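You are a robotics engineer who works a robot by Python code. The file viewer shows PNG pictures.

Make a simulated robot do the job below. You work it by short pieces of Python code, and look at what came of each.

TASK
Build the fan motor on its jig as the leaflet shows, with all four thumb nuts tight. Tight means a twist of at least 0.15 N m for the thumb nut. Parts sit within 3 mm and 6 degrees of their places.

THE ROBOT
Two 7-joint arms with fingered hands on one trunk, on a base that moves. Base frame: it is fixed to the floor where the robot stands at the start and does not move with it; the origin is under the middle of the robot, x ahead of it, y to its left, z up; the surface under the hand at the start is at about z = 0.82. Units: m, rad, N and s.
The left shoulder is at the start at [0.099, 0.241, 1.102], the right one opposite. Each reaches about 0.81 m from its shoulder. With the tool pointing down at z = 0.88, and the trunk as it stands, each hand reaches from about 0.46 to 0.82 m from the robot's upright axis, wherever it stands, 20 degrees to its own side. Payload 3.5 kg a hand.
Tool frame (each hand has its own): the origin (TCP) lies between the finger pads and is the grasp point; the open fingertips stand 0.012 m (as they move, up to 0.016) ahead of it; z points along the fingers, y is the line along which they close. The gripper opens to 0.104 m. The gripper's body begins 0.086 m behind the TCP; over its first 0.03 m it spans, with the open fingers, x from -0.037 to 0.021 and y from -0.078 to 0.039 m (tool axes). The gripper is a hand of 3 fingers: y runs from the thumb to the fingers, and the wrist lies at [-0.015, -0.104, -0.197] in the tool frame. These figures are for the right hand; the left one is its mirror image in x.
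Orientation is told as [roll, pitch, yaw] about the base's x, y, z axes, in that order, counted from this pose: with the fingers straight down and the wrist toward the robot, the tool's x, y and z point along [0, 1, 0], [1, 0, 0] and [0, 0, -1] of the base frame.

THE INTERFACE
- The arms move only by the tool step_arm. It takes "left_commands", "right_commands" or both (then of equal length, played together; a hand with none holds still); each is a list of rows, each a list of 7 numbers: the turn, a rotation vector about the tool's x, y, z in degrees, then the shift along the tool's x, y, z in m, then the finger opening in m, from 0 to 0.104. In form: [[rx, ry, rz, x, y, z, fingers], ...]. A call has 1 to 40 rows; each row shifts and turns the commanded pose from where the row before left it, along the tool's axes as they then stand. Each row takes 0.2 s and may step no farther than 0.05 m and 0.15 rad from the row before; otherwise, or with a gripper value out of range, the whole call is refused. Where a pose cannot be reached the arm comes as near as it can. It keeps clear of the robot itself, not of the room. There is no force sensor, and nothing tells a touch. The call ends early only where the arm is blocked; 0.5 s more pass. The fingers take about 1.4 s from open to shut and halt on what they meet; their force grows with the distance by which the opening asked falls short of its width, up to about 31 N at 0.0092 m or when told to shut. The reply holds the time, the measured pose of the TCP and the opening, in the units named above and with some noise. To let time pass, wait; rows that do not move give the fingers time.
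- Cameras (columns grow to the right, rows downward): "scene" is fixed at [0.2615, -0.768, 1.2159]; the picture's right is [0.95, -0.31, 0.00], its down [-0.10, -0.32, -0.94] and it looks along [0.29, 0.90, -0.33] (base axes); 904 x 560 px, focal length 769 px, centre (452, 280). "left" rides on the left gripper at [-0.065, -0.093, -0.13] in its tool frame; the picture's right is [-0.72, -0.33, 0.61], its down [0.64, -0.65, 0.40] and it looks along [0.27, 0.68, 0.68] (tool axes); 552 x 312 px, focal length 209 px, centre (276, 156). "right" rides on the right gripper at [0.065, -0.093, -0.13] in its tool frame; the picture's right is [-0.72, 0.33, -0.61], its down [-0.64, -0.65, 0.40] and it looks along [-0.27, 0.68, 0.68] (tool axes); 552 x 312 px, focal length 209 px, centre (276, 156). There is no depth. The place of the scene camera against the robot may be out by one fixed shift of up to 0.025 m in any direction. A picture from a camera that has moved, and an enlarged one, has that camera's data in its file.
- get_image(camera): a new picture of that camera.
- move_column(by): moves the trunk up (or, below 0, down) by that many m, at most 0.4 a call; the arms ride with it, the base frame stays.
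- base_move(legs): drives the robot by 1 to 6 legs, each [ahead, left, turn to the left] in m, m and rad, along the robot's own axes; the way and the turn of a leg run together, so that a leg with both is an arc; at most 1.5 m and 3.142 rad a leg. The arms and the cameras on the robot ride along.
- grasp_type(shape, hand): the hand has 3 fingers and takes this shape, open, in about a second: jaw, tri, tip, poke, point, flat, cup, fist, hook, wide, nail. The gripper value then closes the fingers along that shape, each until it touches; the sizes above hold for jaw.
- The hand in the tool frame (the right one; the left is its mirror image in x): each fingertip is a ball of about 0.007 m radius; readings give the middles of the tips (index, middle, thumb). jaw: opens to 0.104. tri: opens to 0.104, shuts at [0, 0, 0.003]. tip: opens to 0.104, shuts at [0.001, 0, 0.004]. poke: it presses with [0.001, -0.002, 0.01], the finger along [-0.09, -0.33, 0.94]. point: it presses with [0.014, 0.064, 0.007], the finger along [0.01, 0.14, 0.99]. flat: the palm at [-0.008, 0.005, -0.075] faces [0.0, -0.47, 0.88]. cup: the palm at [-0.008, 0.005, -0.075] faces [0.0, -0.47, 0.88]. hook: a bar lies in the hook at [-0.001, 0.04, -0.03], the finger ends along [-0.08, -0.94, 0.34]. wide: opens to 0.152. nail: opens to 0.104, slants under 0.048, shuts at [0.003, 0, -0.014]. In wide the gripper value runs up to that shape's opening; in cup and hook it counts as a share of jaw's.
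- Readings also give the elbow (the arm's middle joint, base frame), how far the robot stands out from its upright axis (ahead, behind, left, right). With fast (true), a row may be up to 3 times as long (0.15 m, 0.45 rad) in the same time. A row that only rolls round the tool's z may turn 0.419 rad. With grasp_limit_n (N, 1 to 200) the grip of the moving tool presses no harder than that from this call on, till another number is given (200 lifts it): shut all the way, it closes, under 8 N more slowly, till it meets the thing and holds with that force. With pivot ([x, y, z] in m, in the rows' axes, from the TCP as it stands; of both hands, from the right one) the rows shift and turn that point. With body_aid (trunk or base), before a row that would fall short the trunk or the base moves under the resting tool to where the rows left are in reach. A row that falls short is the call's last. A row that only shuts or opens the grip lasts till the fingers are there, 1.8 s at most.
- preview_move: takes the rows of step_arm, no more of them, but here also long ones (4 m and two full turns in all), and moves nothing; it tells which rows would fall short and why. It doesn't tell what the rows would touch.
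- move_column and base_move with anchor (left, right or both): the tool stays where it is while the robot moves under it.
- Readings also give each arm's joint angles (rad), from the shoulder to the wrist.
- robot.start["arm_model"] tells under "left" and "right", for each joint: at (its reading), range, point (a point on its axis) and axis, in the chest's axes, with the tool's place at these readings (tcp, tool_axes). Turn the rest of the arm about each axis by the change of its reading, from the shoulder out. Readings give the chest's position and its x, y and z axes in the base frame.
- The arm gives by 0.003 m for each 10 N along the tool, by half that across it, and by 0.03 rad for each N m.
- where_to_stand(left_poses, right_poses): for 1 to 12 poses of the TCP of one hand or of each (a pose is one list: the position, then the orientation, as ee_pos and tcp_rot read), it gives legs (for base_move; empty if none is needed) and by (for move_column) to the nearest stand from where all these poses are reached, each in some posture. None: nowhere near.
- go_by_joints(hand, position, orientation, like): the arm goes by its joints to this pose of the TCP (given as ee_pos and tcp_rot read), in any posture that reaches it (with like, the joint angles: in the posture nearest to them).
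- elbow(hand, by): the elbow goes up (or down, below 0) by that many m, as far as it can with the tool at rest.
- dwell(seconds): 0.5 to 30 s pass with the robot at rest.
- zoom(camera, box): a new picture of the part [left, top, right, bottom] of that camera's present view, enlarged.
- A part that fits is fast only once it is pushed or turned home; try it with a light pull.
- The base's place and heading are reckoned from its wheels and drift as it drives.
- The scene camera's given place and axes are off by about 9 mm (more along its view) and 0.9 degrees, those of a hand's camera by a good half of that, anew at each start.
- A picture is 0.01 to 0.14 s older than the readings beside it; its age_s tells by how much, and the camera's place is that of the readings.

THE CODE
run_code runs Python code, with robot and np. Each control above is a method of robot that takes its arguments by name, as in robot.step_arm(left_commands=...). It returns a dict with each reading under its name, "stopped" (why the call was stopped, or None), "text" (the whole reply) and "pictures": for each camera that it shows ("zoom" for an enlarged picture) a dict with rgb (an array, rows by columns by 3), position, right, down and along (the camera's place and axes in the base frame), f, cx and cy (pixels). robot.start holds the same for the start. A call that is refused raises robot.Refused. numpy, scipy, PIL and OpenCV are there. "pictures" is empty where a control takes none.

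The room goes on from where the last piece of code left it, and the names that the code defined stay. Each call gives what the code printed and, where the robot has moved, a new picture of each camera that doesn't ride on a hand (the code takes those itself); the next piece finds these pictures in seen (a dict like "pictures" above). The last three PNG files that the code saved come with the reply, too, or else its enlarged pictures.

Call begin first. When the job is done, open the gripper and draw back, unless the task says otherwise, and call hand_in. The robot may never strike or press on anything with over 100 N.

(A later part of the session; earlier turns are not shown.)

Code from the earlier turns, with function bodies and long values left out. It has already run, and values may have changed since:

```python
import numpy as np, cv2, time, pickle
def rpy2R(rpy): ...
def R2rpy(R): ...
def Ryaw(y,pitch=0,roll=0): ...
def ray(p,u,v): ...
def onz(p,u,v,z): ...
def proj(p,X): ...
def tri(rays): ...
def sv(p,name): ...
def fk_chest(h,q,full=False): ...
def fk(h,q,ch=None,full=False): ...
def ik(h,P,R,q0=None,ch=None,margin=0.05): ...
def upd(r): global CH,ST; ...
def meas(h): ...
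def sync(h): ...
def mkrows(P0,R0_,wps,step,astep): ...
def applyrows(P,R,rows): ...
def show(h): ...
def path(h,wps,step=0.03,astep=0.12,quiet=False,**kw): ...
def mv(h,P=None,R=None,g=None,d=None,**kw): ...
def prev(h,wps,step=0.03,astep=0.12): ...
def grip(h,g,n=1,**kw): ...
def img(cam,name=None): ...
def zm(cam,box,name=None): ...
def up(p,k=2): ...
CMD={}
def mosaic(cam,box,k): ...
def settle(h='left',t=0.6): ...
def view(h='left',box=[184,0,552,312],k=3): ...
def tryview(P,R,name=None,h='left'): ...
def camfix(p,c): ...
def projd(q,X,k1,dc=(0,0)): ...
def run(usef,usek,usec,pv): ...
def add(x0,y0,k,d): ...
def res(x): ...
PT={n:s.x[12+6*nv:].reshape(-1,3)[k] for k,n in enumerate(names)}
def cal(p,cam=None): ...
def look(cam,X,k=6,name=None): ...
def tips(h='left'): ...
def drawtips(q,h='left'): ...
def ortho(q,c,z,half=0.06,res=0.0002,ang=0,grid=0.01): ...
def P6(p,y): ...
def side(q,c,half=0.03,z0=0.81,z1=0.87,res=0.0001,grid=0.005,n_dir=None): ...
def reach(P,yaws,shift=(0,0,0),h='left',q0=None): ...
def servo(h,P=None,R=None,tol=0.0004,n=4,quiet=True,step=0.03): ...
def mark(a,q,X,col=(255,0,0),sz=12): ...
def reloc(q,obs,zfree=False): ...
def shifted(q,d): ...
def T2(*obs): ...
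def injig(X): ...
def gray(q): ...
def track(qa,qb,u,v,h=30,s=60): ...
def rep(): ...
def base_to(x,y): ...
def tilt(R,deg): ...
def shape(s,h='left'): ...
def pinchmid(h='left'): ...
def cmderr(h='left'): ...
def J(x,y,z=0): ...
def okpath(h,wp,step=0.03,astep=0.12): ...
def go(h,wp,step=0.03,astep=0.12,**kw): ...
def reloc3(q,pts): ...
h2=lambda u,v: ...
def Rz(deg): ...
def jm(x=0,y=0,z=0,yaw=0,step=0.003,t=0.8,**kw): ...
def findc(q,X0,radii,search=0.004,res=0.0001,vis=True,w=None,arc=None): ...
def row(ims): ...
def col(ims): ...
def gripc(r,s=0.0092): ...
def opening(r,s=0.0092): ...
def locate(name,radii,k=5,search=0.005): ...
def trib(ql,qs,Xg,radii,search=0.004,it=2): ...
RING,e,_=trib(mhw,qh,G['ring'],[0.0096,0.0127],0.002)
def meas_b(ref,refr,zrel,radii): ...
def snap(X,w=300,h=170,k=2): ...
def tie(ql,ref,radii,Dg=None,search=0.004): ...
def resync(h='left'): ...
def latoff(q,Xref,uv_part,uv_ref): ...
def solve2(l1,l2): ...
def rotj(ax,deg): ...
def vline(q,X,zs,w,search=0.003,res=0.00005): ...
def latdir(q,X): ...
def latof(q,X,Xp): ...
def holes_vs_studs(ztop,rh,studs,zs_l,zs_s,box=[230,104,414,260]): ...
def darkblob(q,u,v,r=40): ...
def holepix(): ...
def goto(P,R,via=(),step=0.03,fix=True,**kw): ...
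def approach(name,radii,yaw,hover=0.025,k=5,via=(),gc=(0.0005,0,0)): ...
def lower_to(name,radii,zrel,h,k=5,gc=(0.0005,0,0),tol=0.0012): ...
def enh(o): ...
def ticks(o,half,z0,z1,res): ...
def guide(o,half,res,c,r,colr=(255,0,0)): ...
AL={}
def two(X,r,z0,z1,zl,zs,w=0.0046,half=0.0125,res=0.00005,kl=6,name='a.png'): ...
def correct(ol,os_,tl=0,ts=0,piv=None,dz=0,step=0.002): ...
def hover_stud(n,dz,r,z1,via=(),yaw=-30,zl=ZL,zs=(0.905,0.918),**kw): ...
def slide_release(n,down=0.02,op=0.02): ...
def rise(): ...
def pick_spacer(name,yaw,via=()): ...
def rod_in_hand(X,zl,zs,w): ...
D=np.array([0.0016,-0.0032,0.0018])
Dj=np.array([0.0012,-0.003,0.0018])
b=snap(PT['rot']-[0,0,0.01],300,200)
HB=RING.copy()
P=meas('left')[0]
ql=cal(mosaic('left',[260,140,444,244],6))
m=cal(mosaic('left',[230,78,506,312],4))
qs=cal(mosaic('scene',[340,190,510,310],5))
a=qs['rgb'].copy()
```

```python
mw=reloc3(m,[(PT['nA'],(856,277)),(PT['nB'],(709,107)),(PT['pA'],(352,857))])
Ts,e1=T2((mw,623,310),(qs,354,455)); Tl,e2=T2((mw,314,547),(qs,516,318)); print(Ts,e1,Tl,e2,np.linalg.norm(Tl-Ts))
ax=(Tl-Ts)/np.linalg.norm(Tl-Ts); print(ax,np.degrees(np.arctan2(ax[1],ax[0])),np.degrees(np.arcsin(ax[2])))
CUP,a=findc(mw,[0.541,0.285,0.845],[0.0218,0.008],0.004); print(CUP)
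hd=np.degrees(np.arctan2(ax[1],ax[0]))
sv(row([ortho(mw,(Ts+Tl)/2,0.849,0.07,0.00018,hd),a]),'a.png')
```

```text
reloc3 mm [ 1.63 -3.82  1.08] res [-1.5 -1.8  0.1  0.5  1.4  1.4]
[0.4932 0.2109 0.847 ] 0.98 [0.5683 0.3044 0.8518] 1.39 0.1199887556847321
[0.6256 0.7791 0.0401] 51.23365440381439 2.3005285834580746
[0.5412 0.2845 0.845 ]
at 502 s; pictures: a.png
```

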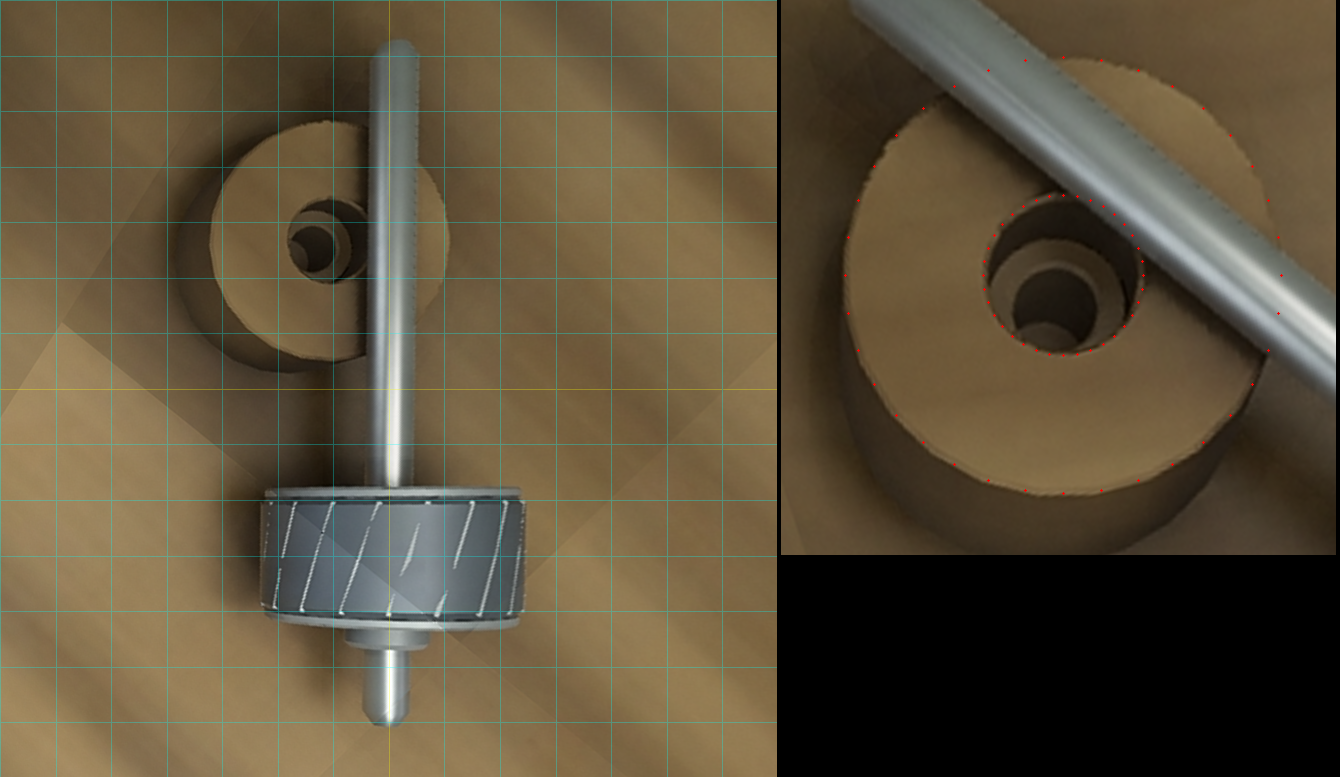

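```python
RC=Ts+0.0295*ax; print(RC)
shape('tri'); grip('left',0.062,grasp_limit_n=25); print(ST['left_fingertips'])
Rg=tilt(Ryaw(hd-90),-45+2.3); gcr=np.array([0,0.0005,0.0055])
Pg=RC+D-Rg@gcr
Rv=tilt(Ryaw(hd-90),45); 
print(okpath('left',[(Pg+[0,0,0.05],Rg),(Pg,Rg),(Pg+[0,0,0.05],Rg),(Pg+[0,0,0.06],Rv),(CUP+[0,0,0.05],Rv),(CUP+[0,0,0.015],Rv)])[0])
goto(Pg+[0,0,0.045],Rg,step=0.02)
ql=look('left',RC+D+[0,0,0.02],2.5); qs=look('scene',RC+[0,0,0.03],4)
sv(up(dict(rgb=mark(drawtips(ql),ql,[RC+D,Ts+D,Tl+D]))),'a.png'); sv(mark(drawtips(shifted(qs,-D)),qs,[RC,Ts,Tl]),'b.png')
```

```text
[0.5117 0.2339 0.8482]
[[-0.0093, 0.0369, 0.0041], [0.0092, 0.0375, 0.0036], [-0.0001, -0.0383, 0.0026]]
True
l p [0.5149 0.233  0.897 ] rpy [-42.5   0.  -38.7] w 0.0619 err mm [-1.5  1.1  0.9] deg [ 0.19 -0.15  0.09] t 507.7
at 508 s; pictures: scene, a.png, b.png
```

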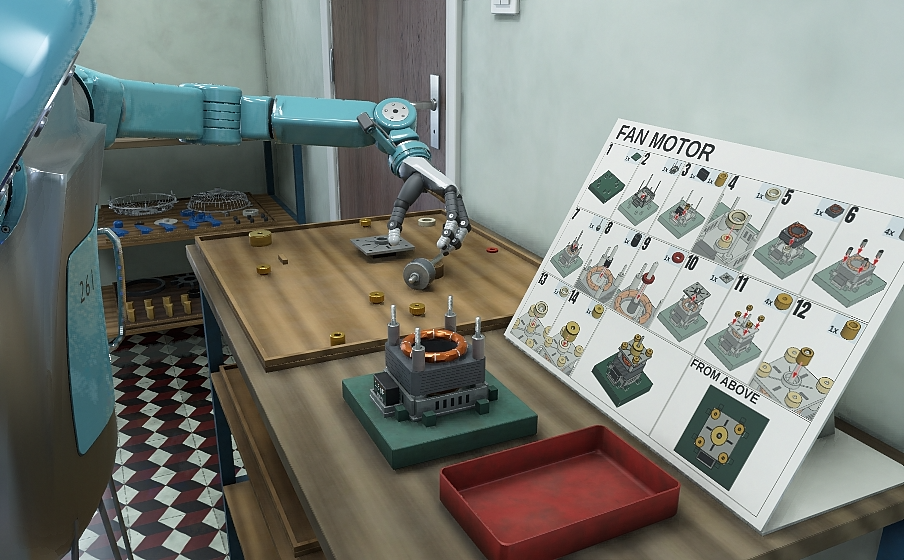

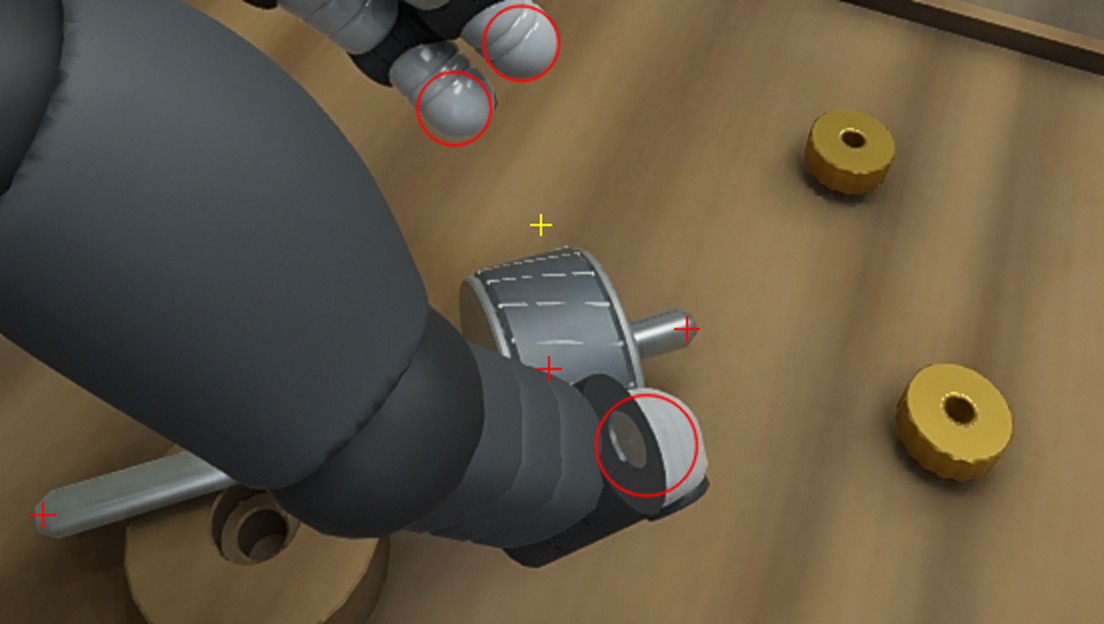

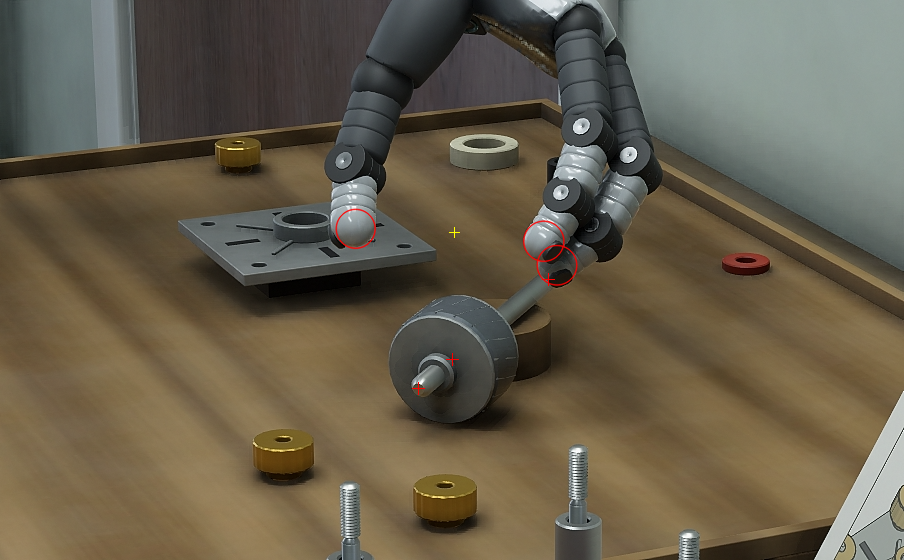

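```python
gcr=np.array([0,0.0005,0.0045]); Pg=RC+D-Rg@gcr
goto(Pg,Rg,step=0.006); settle()
ql=look('left',RC+D,3); qs=look('scene',RC+[0,0,0.01],6)
print((tips()-D-RC)@np.array([ax,np.cross([0,0,1],ax),[0,0,1]]).T*1000)
sv(up(dict(rgb=mark(drawtips(ql),ql,[RC+D,Ts+D,Tl+D]))),'a.png'); sv(mark(drawtips(shifted(qs,-D)),qs,[RC,Ts,Tl]),'b.png')
```

```text
l p [0.5154 0.2345 0.8537] rpy [-42.5   0.  -38.7] w 0.0619 err mm [0.6 1.1 0.4] deg [ 0.19 -0.15  0.09] t 510.1
[[ -4.4023 -37.2832   7.7382]
 [  8.6058 -36.7349  -5.0251]
 [  2.1469  38.7805   1.4063]]
at 511 s; pictures: scene, a.png, b.png
```

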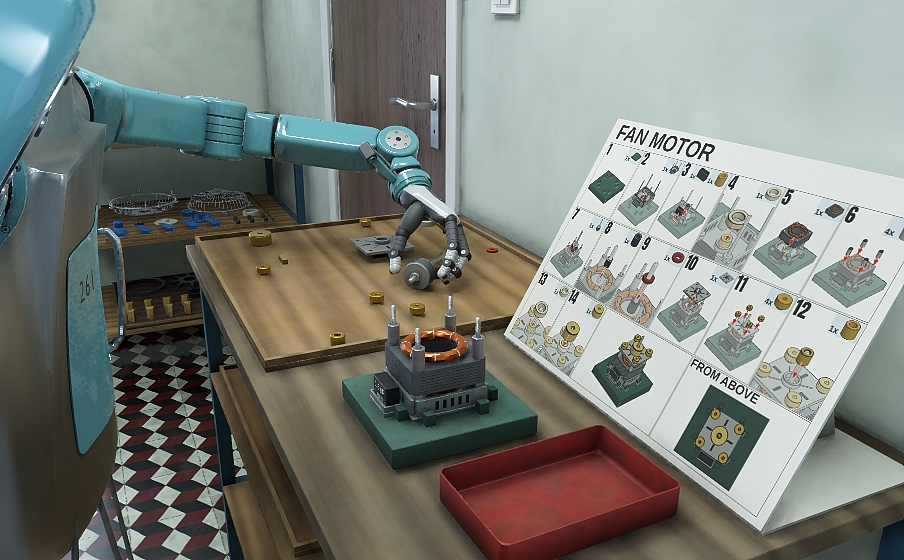

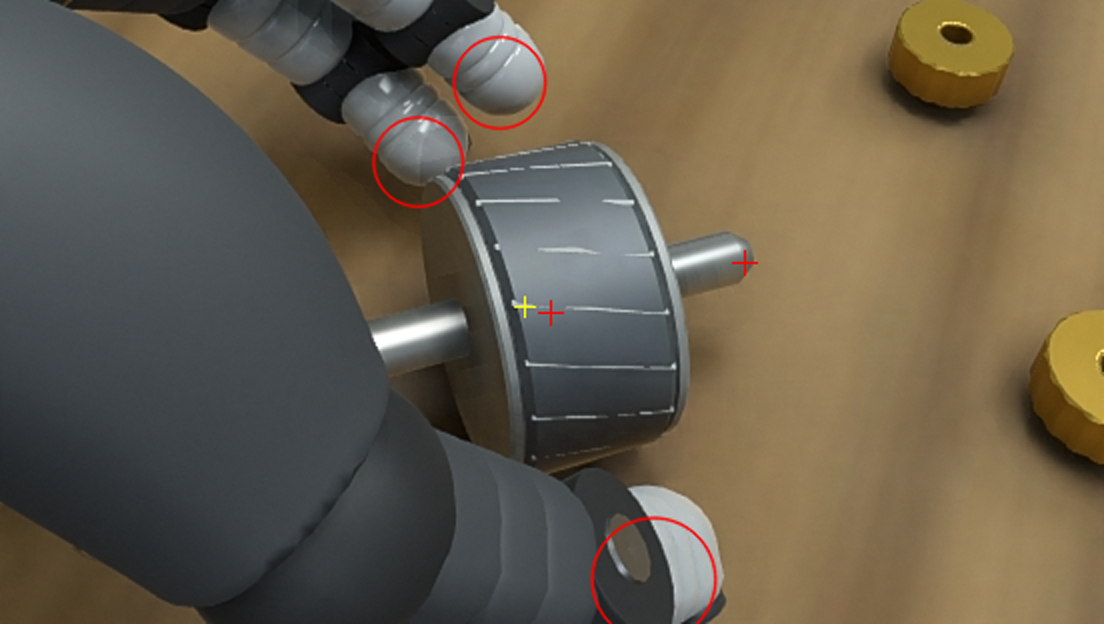

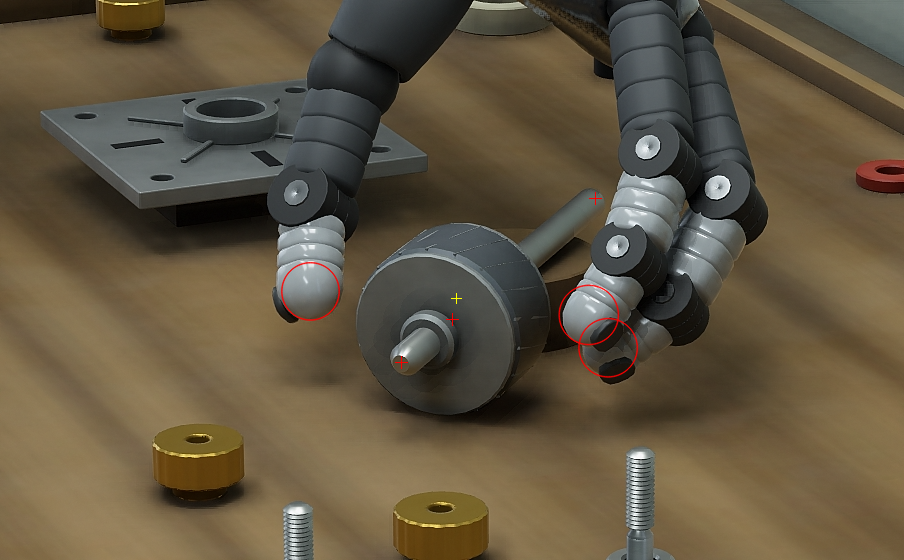

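```python
mv('left',d=-0.0018*ax+[0,0,-0.0016],quiet=True); settle()
grip('left',0.0,grasp_limit_n=25); settle(); show('left'); print(ST['left_fingertips'])
l0=look('left',meas('left')[0],2.5)
mv('left',d=[0,0,0.018],step=0.005); settle(); l1=look('left',meas('left')[0],2.5)
upd(robot.dwell(seconds=3)); l2=look('left',meas('left')[0],2.5); print(ST['left_fingertips'])
qs=look('scene',RC+[0,0,0.02],6)
sv(col([row([l0['rgb'],l1['rgb']]),row([l2['rgb'],cv2.resize(qs['rgb'],(504,312))])]),'a.png')
```

```text
l p [0.514  0.2323 0.8518] rpy [-42.5   0.  -38.7] w 0.0317 err mm [0.3 0.3 0.2] deg [ 0.19 -0.15  0.03] t 513.8
[[-0.0079, 0.0225, 0.0039], [0.0088, 0.0231, 0.0045], [-0.0003, -0.0271, 0.0023]]
l p [0.516  0.2337 0.8696] rpy [-42.5  -0.1 -38.7] w 0.0312 err mm [2.3 1.7 0. ] deg [ 0.12 -0.24  0.09] t 514.9
[[-0.0079, 0.0225, 0.0039], [0.01, 0.0227, 0.0039], [-0.0003, -0.0271, 0.0023]]
at 519 s; pictures: scene, a.png
```

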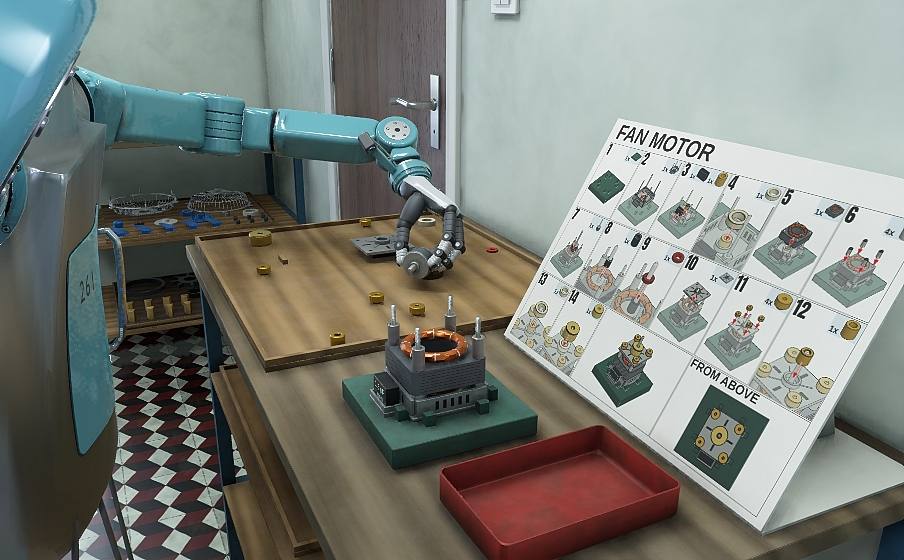

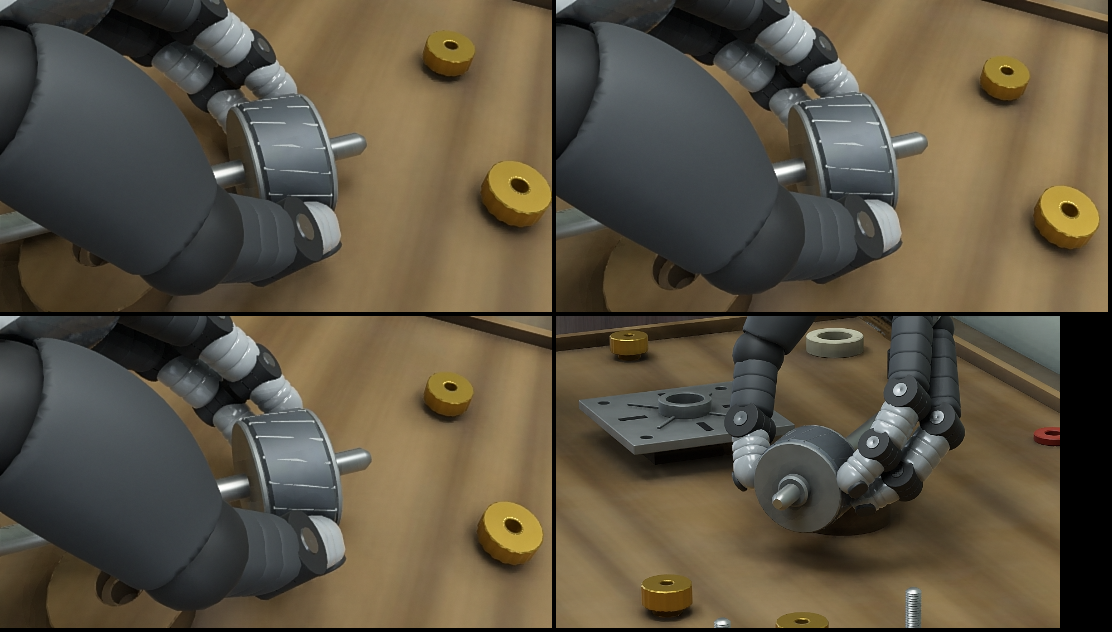

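```python
resync()
def via_tilt(C,t): R=tilt(Ryaw(hd-90),t); return (np.array(C)+D-R@gcr,R)
C1=RC+[0,0,0.036]; C2=np.r_[CUP[:2],0.884]
wp=[via_tilt(C1,-42.7),via_tilt(C1,-15),via_tilt(C1*0.5+C2*0.5,15),via_tilt(C2,45)]
go('left',wp,step=0.01,astep=0.08); settle(); print(ST['left_fingertips'],ST['left_joint angles'])
qs=look('scene',CUP+[0,0,0.065],4.5); ql=cal(mosaic('left',[138,78,414,234],4))
sv(row([side(ql,CUP+D,0.035,0.83,0.99,0.0002),side(qs,CUP,0.035,0.83,0.99,0.0002)]),'a.png'); sv(ql,'b.png')
```

```text
l p [0.5392 0.2765 0.8889] rpy [ 45.3   0.1 -38.8] w 0.031 err mm [-1.2 -2.6 -0.1] deg [ 0.32 -0.11 -0.08] t 523.8
[[-0.0095, 0.0231, 0.0044], [0.0092, 0.0228, 0.0046], [-0.0003, -0.0271, 0.0023]] [1.599, 1.089, -1.595, 2.175, 0.421, -1.185, 0.398]
at 524 s; pictures: scene, a.png, b.png
```

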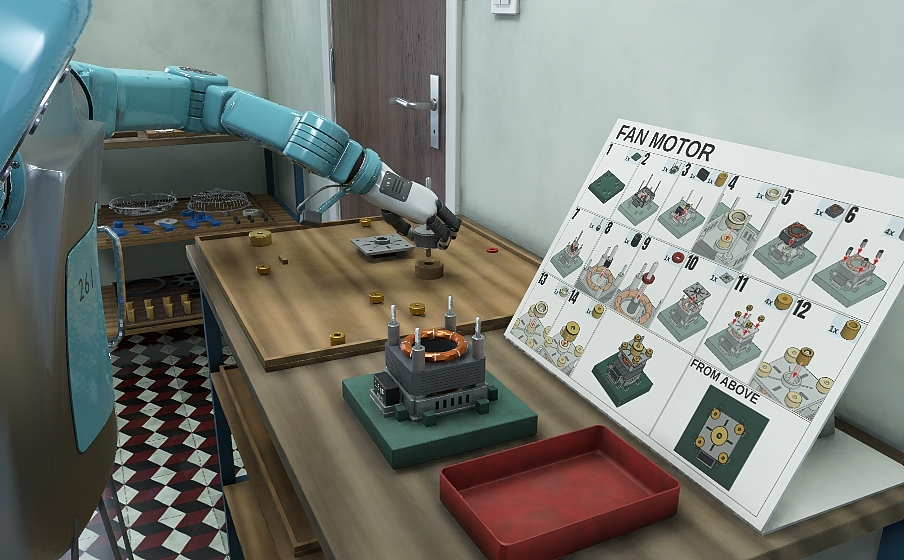

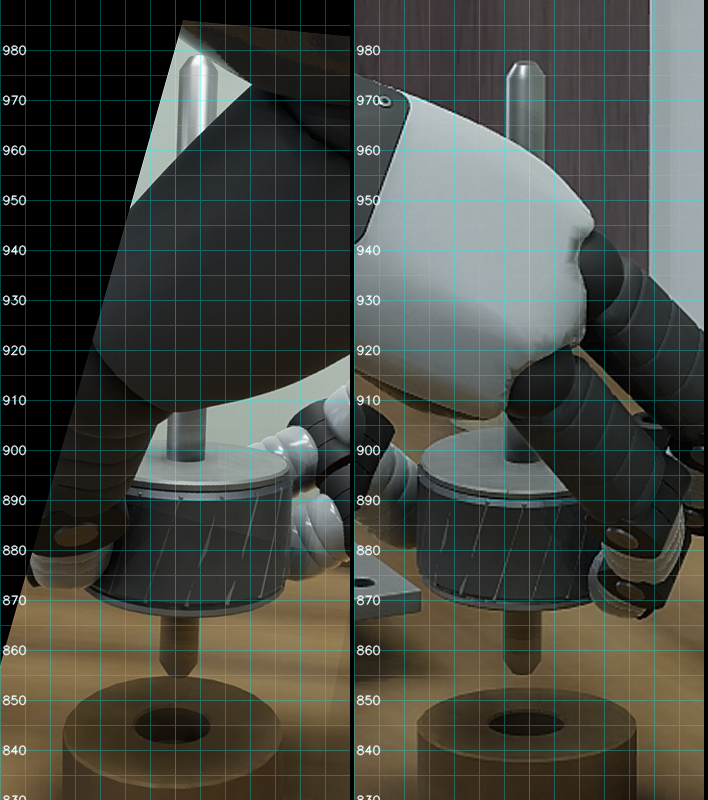

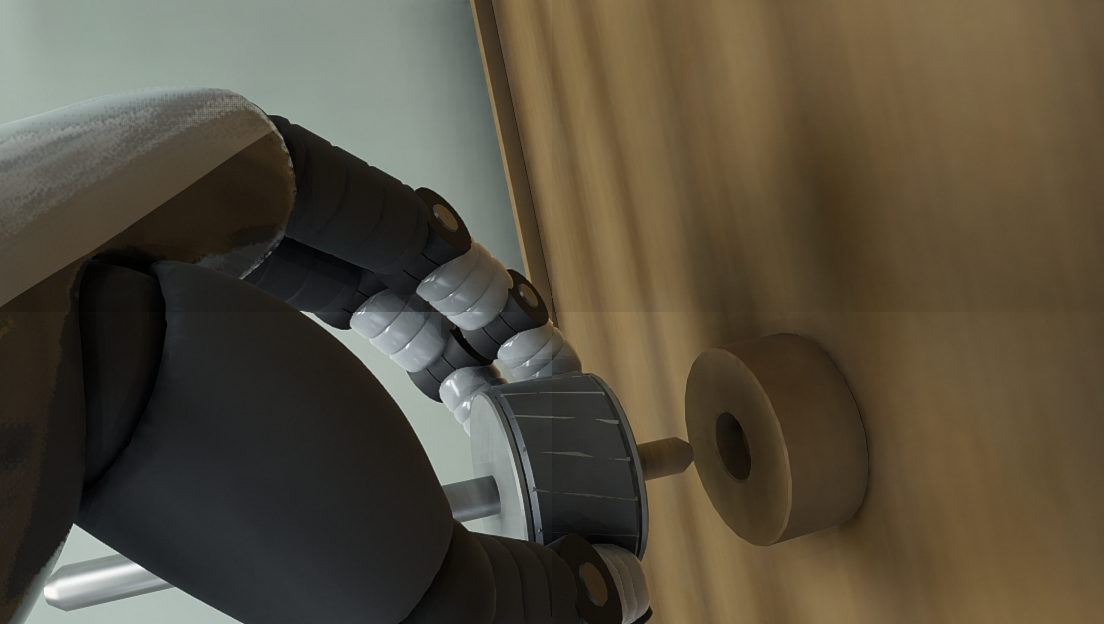

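```python
AL['l']=(ql,None,latdir(ql,CUP+D)); AL['s']=(qs,None,latdir(qs,CUP))
correct(1.4,-0.8,1.9,0.4,0.033,-9)
ims=[]
def rv():
    qs=look('scene',CUP+[0,0,0.02],6); ql=look('left',CUP+D+[0,0,0.015],4)
    return row([side(ql,CUP+D,0.025,0.83,0.89,0.00015),side(qs,CUP,0.025,0.83,0.89,0.00015)])
ims.append(rv())
mv('left',d=[0,0,-0.005],step=0.002); settle(); ims.append(rv())
sv(row(ims),'a.png')
```

```text
move mm [ 1.44  3.08 -9.02] tilt [-0.1 -2. ]
l p [0.542  0.2805 0.8805] rpy [ 43.7  -0.9 -38.8] w 0.031 err mm [ 0.1 -1.7  0.5] deg [ 0.5  -0.01 -0.09] t 525.8
l p [0.5406 0.2791 0.8766] rpy [ 43.7  -0.9 -38.8] w 0.031 err mm [-1.3 -3.1  1.6] deg [ 0.5  -0.01 -0.09] t 527.4
at 528 s; pictures: scene, a.png
```

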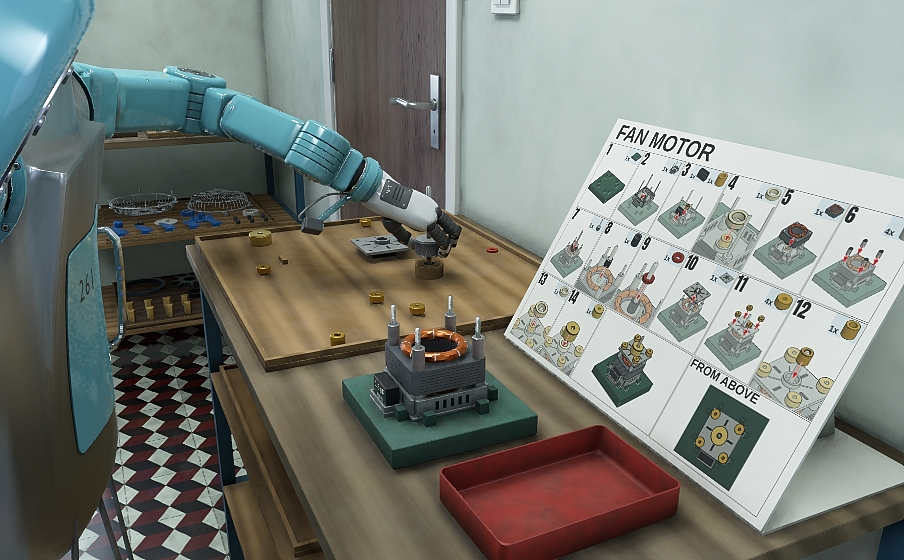

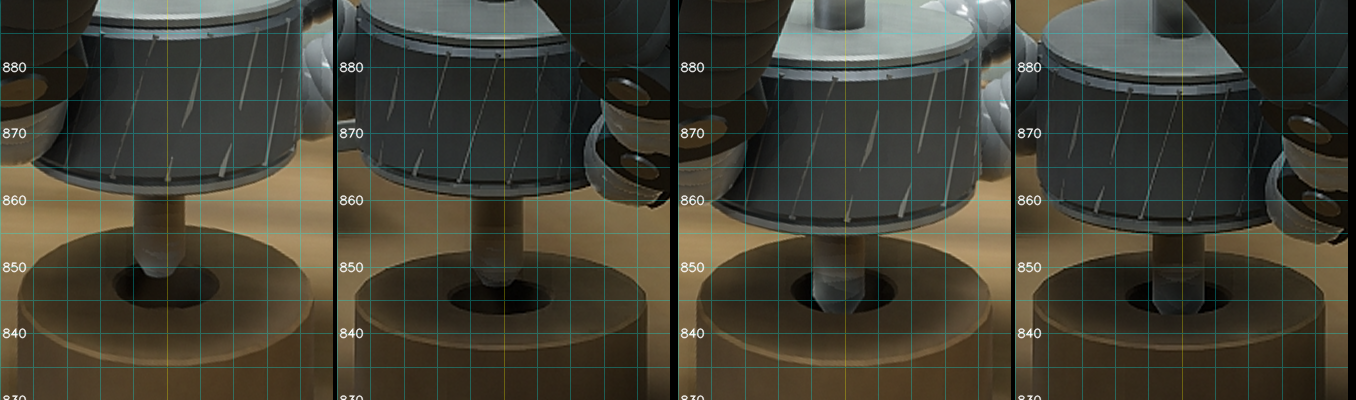

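```python
correct(-0.8,0,dz=-7); ims=[rv()]
mv('left',d=[0,0,-0.008],step=0.002); settle(); ims.append(rv())
sv(row(ims),'a.png')
```

```text
move mm [-0.25 -0.92 -7.  ] tilt [ 0. -0.]
l p [0.5407 0.2797 0.8683] rpy [ 43.7  -0.9 -38.8] w 0.031 err mm [-0.9 -1.6  0.3] deg [ 0.5  -0.01 -0.09] t 529.1
l p [0.5401 0.2798 0.8595] rpy [ 43.7  -0.9 -38.8] w 0.031 err mm [-1.5 -1.5 -0.5] deg [ 0.5  -0.01 -0.09] t 531.0
at 532 s; pictures: scene, a.png
```

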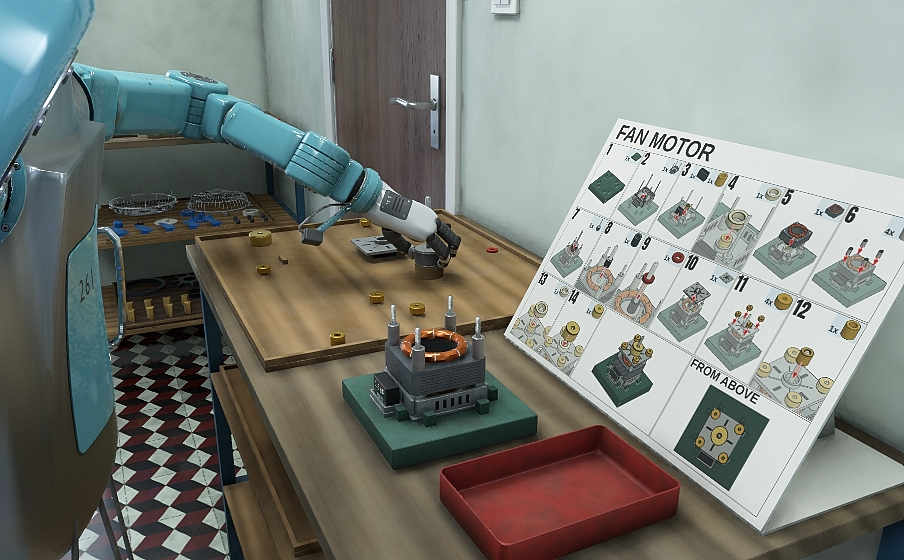

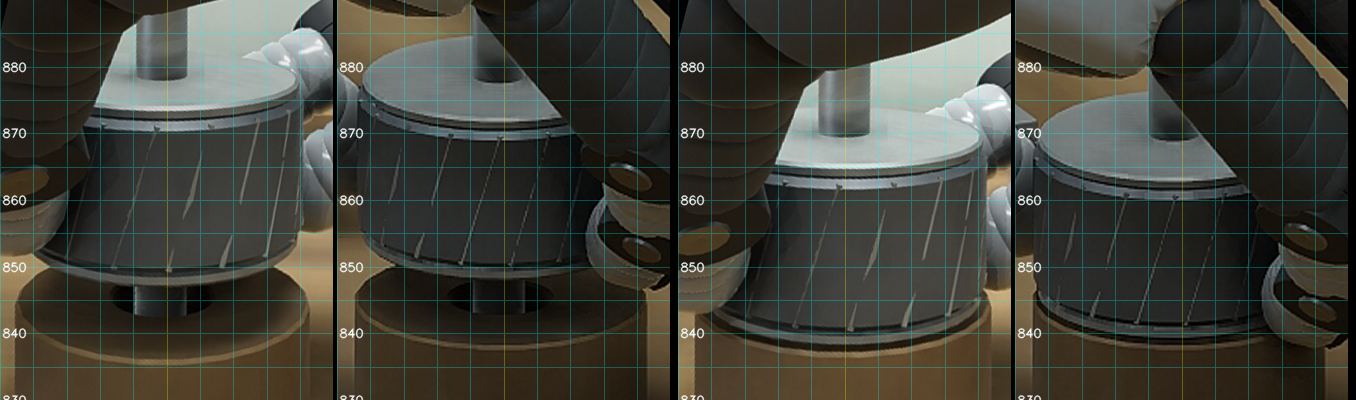

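```python
grip('left',0.062); settle(t=0.5)
R=CMD['left'][1]; mv('left',d=-R[:,2]*0.06,step=0.01); mv('left',d=[-0.02,-0.02,0.11],step=0.02)
shape('jaw'); grip('left',0.008); print(ST['left_fingertips']); grip('left',0.024); print(ST['left_fingertips'])
RT=np.r_[CUP[:2],0.9485]; Rg=Ryaw(-105.4); gc=np.array([0.0022,0.001,0])
goto(RT+D+[0,0,0.025]-Rg@gc,Rg,via=[((0.50,0.25,1.02),tilt(Ryaw(-70),15)),(RT+D+[0,0,0.06],Rg)],step=0.02)
goto(RT+D+[0,0,-0.012]-Rg@gc,Rg,step=0.006); settle()
qs=look('scene',RT-[0,0,0.01],6); ql=look('left',RT+D-[0,0,0.01],5)
Xl,a=findc(ql,RT+D,[0.002],0.004); P,R=meas('left'); print(R.T@(Xl-P)*1000)
sv(row([side(qs,RT,0.025,0.905,0.975,0.0001),col([drawtips(ql),a])]),'a.png')
```

```text
l p [0.5138 0.2477 0.9039] rpy [ 43.8  -0.9 -38.8] w 0.0621 err mm [-1.3 -2.   0.3] deg [ 0.59 -0.09 -0.09] t 535.1
l p [0.495  0.2286 1.0145] rpy [ 43.7  -0.9 -38.8] w 0.0624 err mm [-0.1 -1.1  0.9] deg [ 0.5  -0.01 -0.09] t 536.7
[[-0.0066, 0.0099, 0.003], [0.0114, 0.0103, 0.004], [-0.0003, -0.0123, 0.0029]]
[[-0.0066, 0.0191, 0.0042], [0.0107, 0.0191, 0.0041], [0.0003, -0.0204, 0.0029]]
l p [0.5404 0.2843 0.9762] rpy [  -0.2    0.2 -105.4] w 0.0224 err mm [-0.8 -0.7  0.8] deg [0.27 0.1  0.03] t 545.3
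l p [0.5393 0.2821 0.938 ] rpy [  -0.2    0.2 -105.4] w 0.0224 err mm [-1.6 -0.7 -0.3] deg [0.27 0.1  0.03] t 547.6
[  1.1256  -2.2349 -12.1946]
at 548 s; pictures: scene, a.png
```

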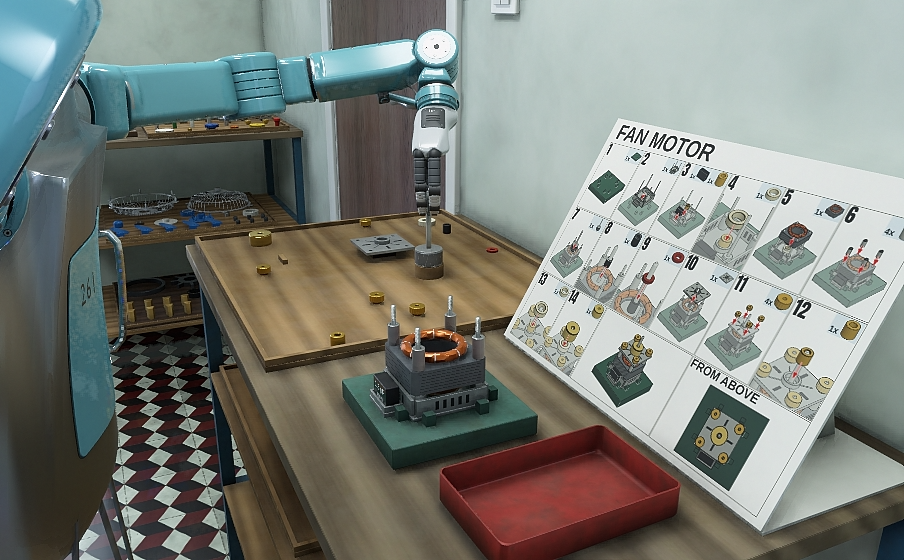

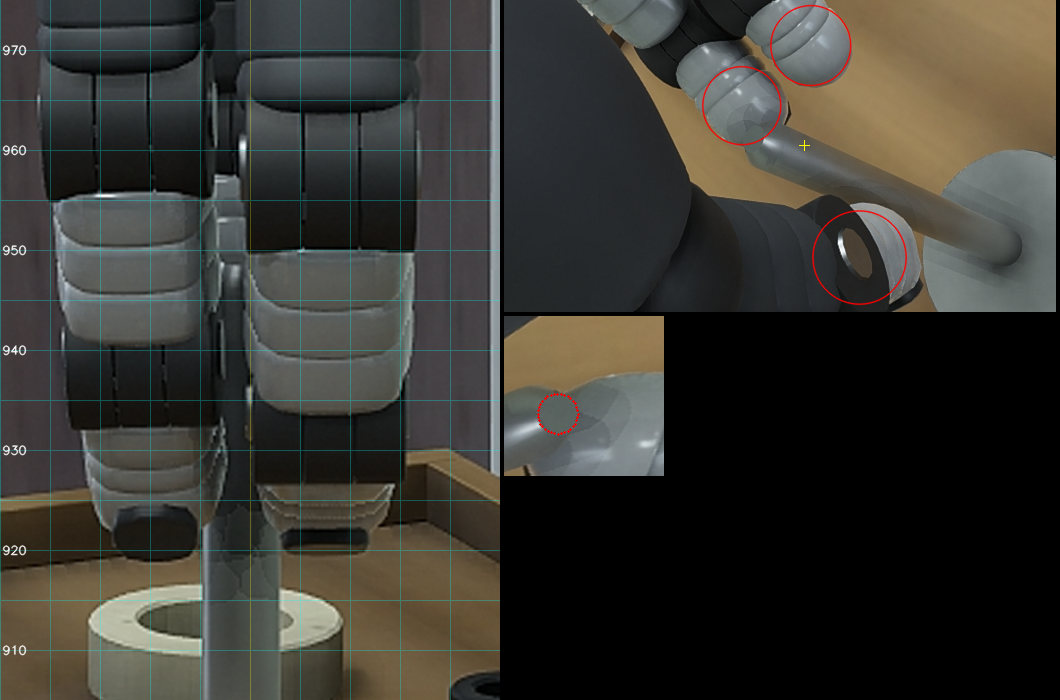

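```python
R=CMD['left'][1]; mv('left',d=-R[:,1]*0.0015,quiet=True); settle()
grip('left',0.0,grasp_limit_n=16); settle(); show('left'); print(ST['left_fingertips'])
def rodview():
    qs=look('scene',RT-[0,0,0.03],6); return side(qs,RT,0.02,0.86,0.97,0.0002)
ims=[rodview()]; L=[look('left',meas('left')[0],5)['rgb']]
mv('left',d=[0,0,0.008],step=0.002); settle(); print(ST['left_fingertips']); ims.append(rodview()); L.append(look('left',meas('left')[0],5)['rgb'])
for i in range(3):
    for k in range(3): mv('left',d=[0,0,0.002],quiet=True); mv('left',d=[0,0,-0.002],quiet=True)
    upd(robot.dwell(seconds=4)); print(ST['left_fingertips'],ST['clock']); ims.append(rodview())
L.append(look('left',meas('left')[0],5)['rgb'])
sv(row(ims),'a.png'); sv(row(L),'b.png')
```

```text
l p [0.5403 0.2839 0.9389] rpy [  -0.2    0.2 -105.4] w 0.0006 err mm [-1.  -0.4  0.6] deg [0.27 0.1  0.03] t 551.2
[[-0.0048, 0.0043, 0.0041], [0.0116, 0.006, 0.0034], [0.0004, -0.0034, 0.0009]]
l p [0.5418 0.2841 0.9465] rpy [  -0.2    0.2 -105.4] w 0.0 err mm [ 0.5 -0.2  0.2] deg [0.27 0.1  0.03] t 552.5
[[-0.0067, 0.0007, 0.002], [0.0111, 0.002, 0.0015], [0.001, 0.0018, -0.0005]]
[[-0.0055, 0.0002, 0.0022], [0.0111, 0.002, 0.0015], [0.001, 0.0018, -0.0005]] 560.5
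[[-0.0055, 0.0002, 0.0022], [0.0111, 0.002, 0.0015], [0.001, 0.0018, -0.0005]] 567.6
[[-0.0056, -0.0011, 0.0024], [0.0125, 0.002, 0.0037], [0.0021, 0.0024, 0.0011]] 575.7
at 576 s; pictures: scene, a.png, b.png
```

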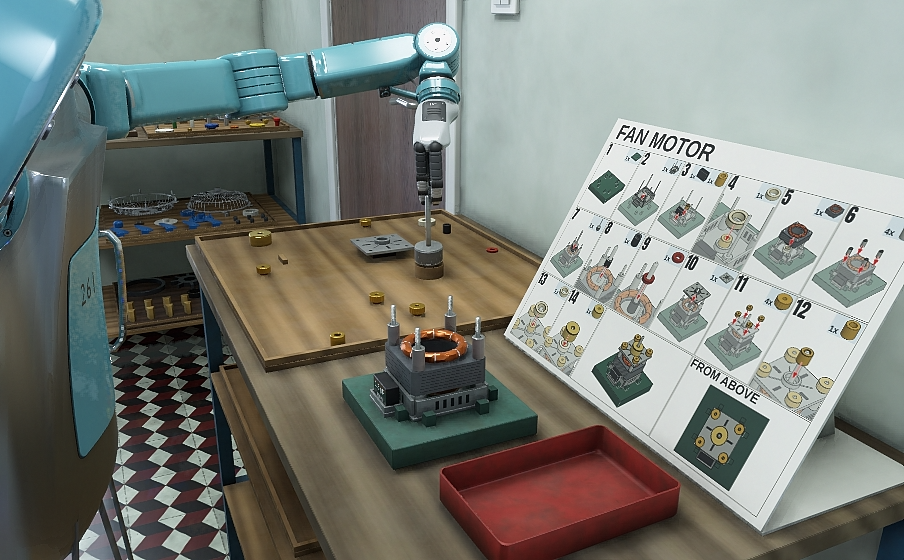

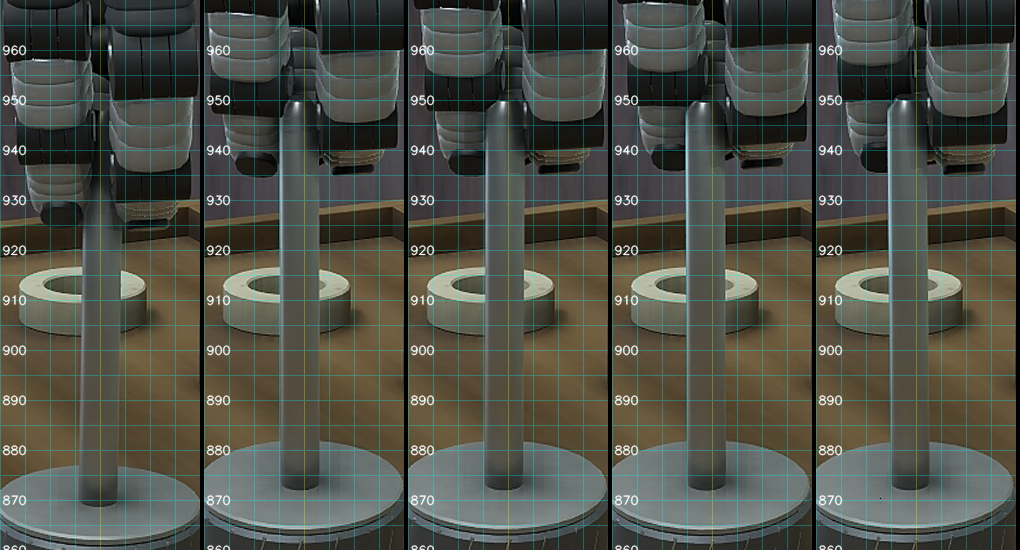

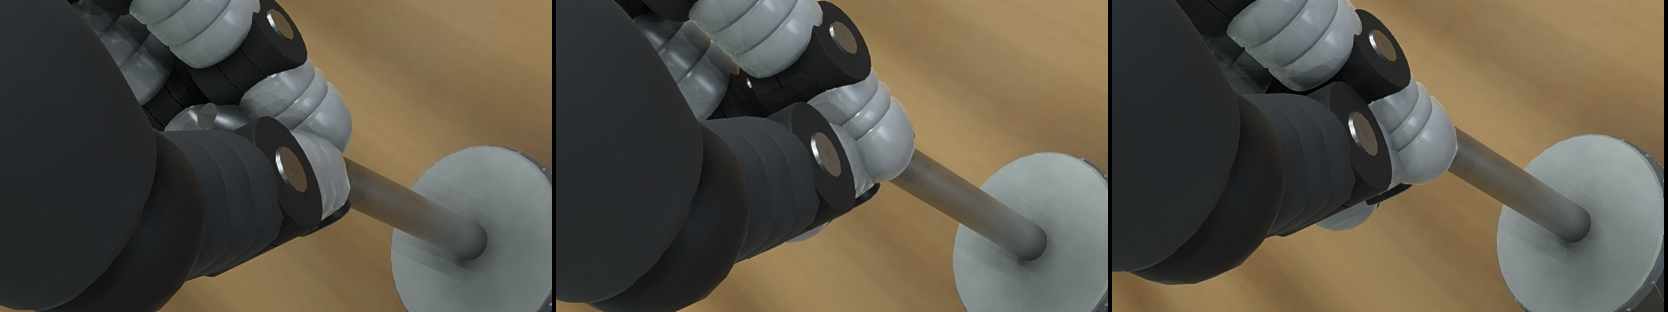

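```python
ql=cal(mosaic('left',[230,104,414,208],6)); qs=look('scene',RT-[0,0,0.055],5)
sv(row([side(ql,RT+D,0.035,0.82,0.97,0.0002),side(qs,RT,0.035,0.82,0.97,0.0002)]),'a.png'); print(latdir(ql,RT+D),latdir(qs,RT)); sv(ql,'b.png')
```

```text
[-0.94   -0.3412] [ 0.964  -0.2658]
at 578 s; pictures: a.png, b.png
```

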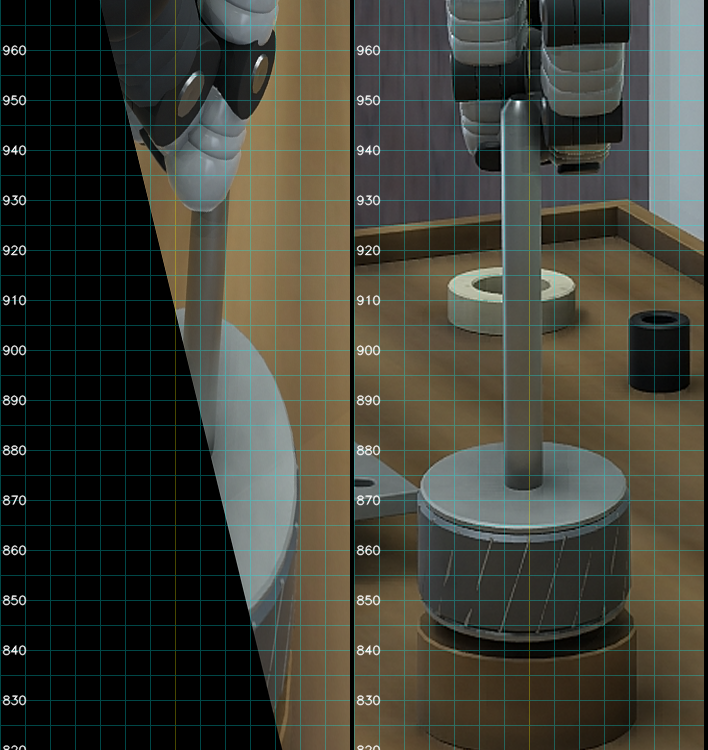

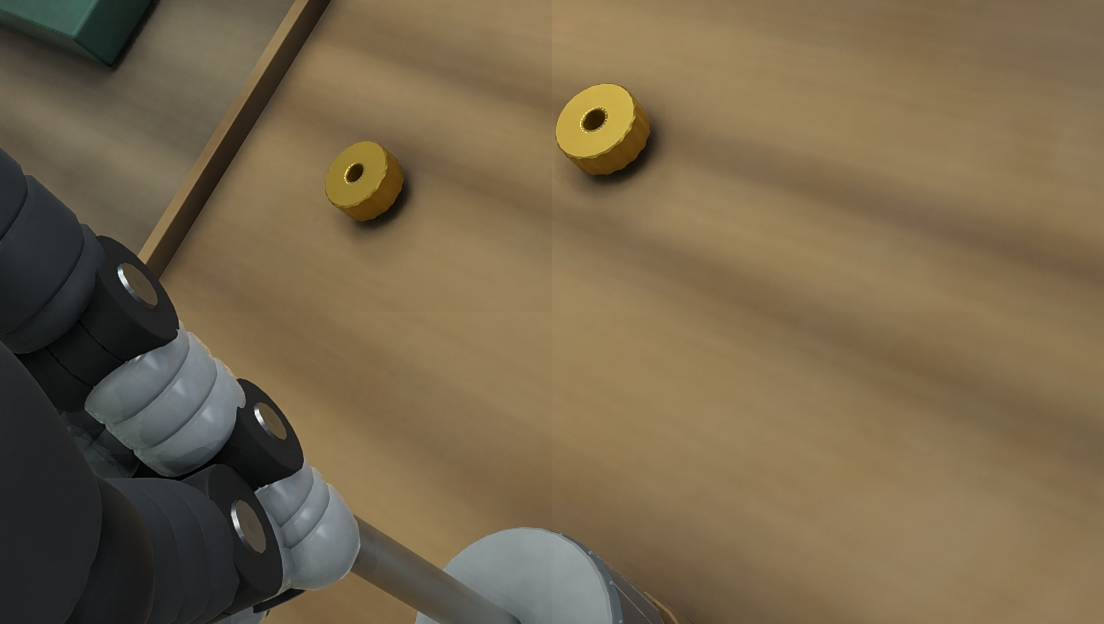

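```python
import inspect
print(meas('left'), ST['left_fingertips'], ST.keys())
qs=look('scene',CUP+[0,0,0.06],4); ql=look('left',CUP+[0,0,0.09],3)
sv(qs,'a.png'); sv(dict(rgb=drawtips(ql)),'b.png')
```

```text
(array([0.54  , 0.2844, 0.9478]), array([[ 0.9642, -0.265 , -0.0018],
       [-0.265 , -0.9642,  0.0047],
       [-0.003 , -0.004 , -1.    ]])) [[-0.0056, -0.0011, 0.0024], [0.0125, 0.002, 0.0037], [0.0021, 0.0024, 0.0011]] dict_keys(['stopped', 'text', 'clock', 'left_ee_pos', 'left_tcp_rot', 'left_grip_width', 'left_shape', 'left_fingertips', 'left_joint angles', 'left_elbow', 'right_ee_pos', 'right_tcp_rot', 'right_grip_width', 'right_shape', 'right_fingertips', 'right_joint angles', 'right_elbow', 'trunk travel left (down, up)', 'robot x, y, heading', 'stands out', 'chest position', 'chest axes', 'pictures'])
at 580 s; pictures: a.png, b.png
```

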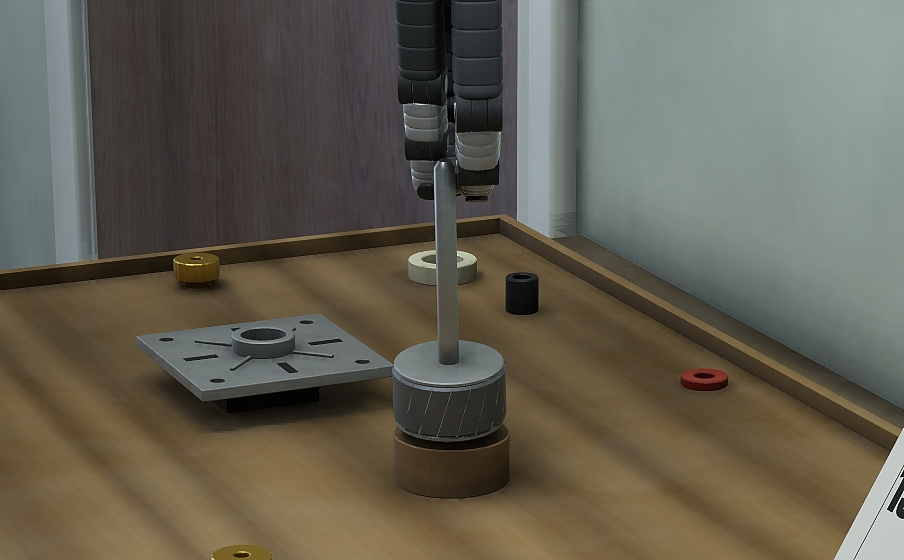

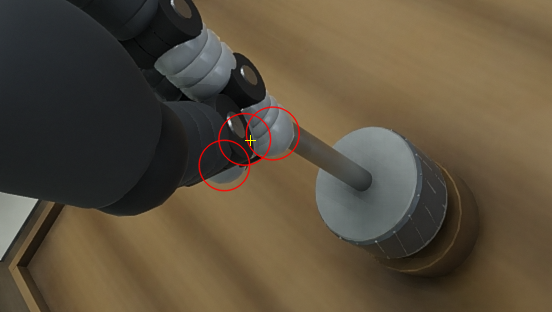

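```python
R=CMD['left'][1]
mv('left',d=-R[:,1]*0.016,step=0.002); settle(t=1.0)
qs=look('scene',CUP+[0,0,0.06],4); ql=look('left',CUP+[0,0,0.09],3)
sv(qs,'a.png'); sv(dict(rgb=drawtips(ql)),'b.png')
```

```text
l p [0.5462 0.298  0.9467] rpy [  -0.2    0.2 -105.4] w 0.0 err mm [ 0.6 -1.7  0.4] deg [0.27 0.1  0.03] t 582.3
at 583 s; pictures: scene, a.png, b.png
```

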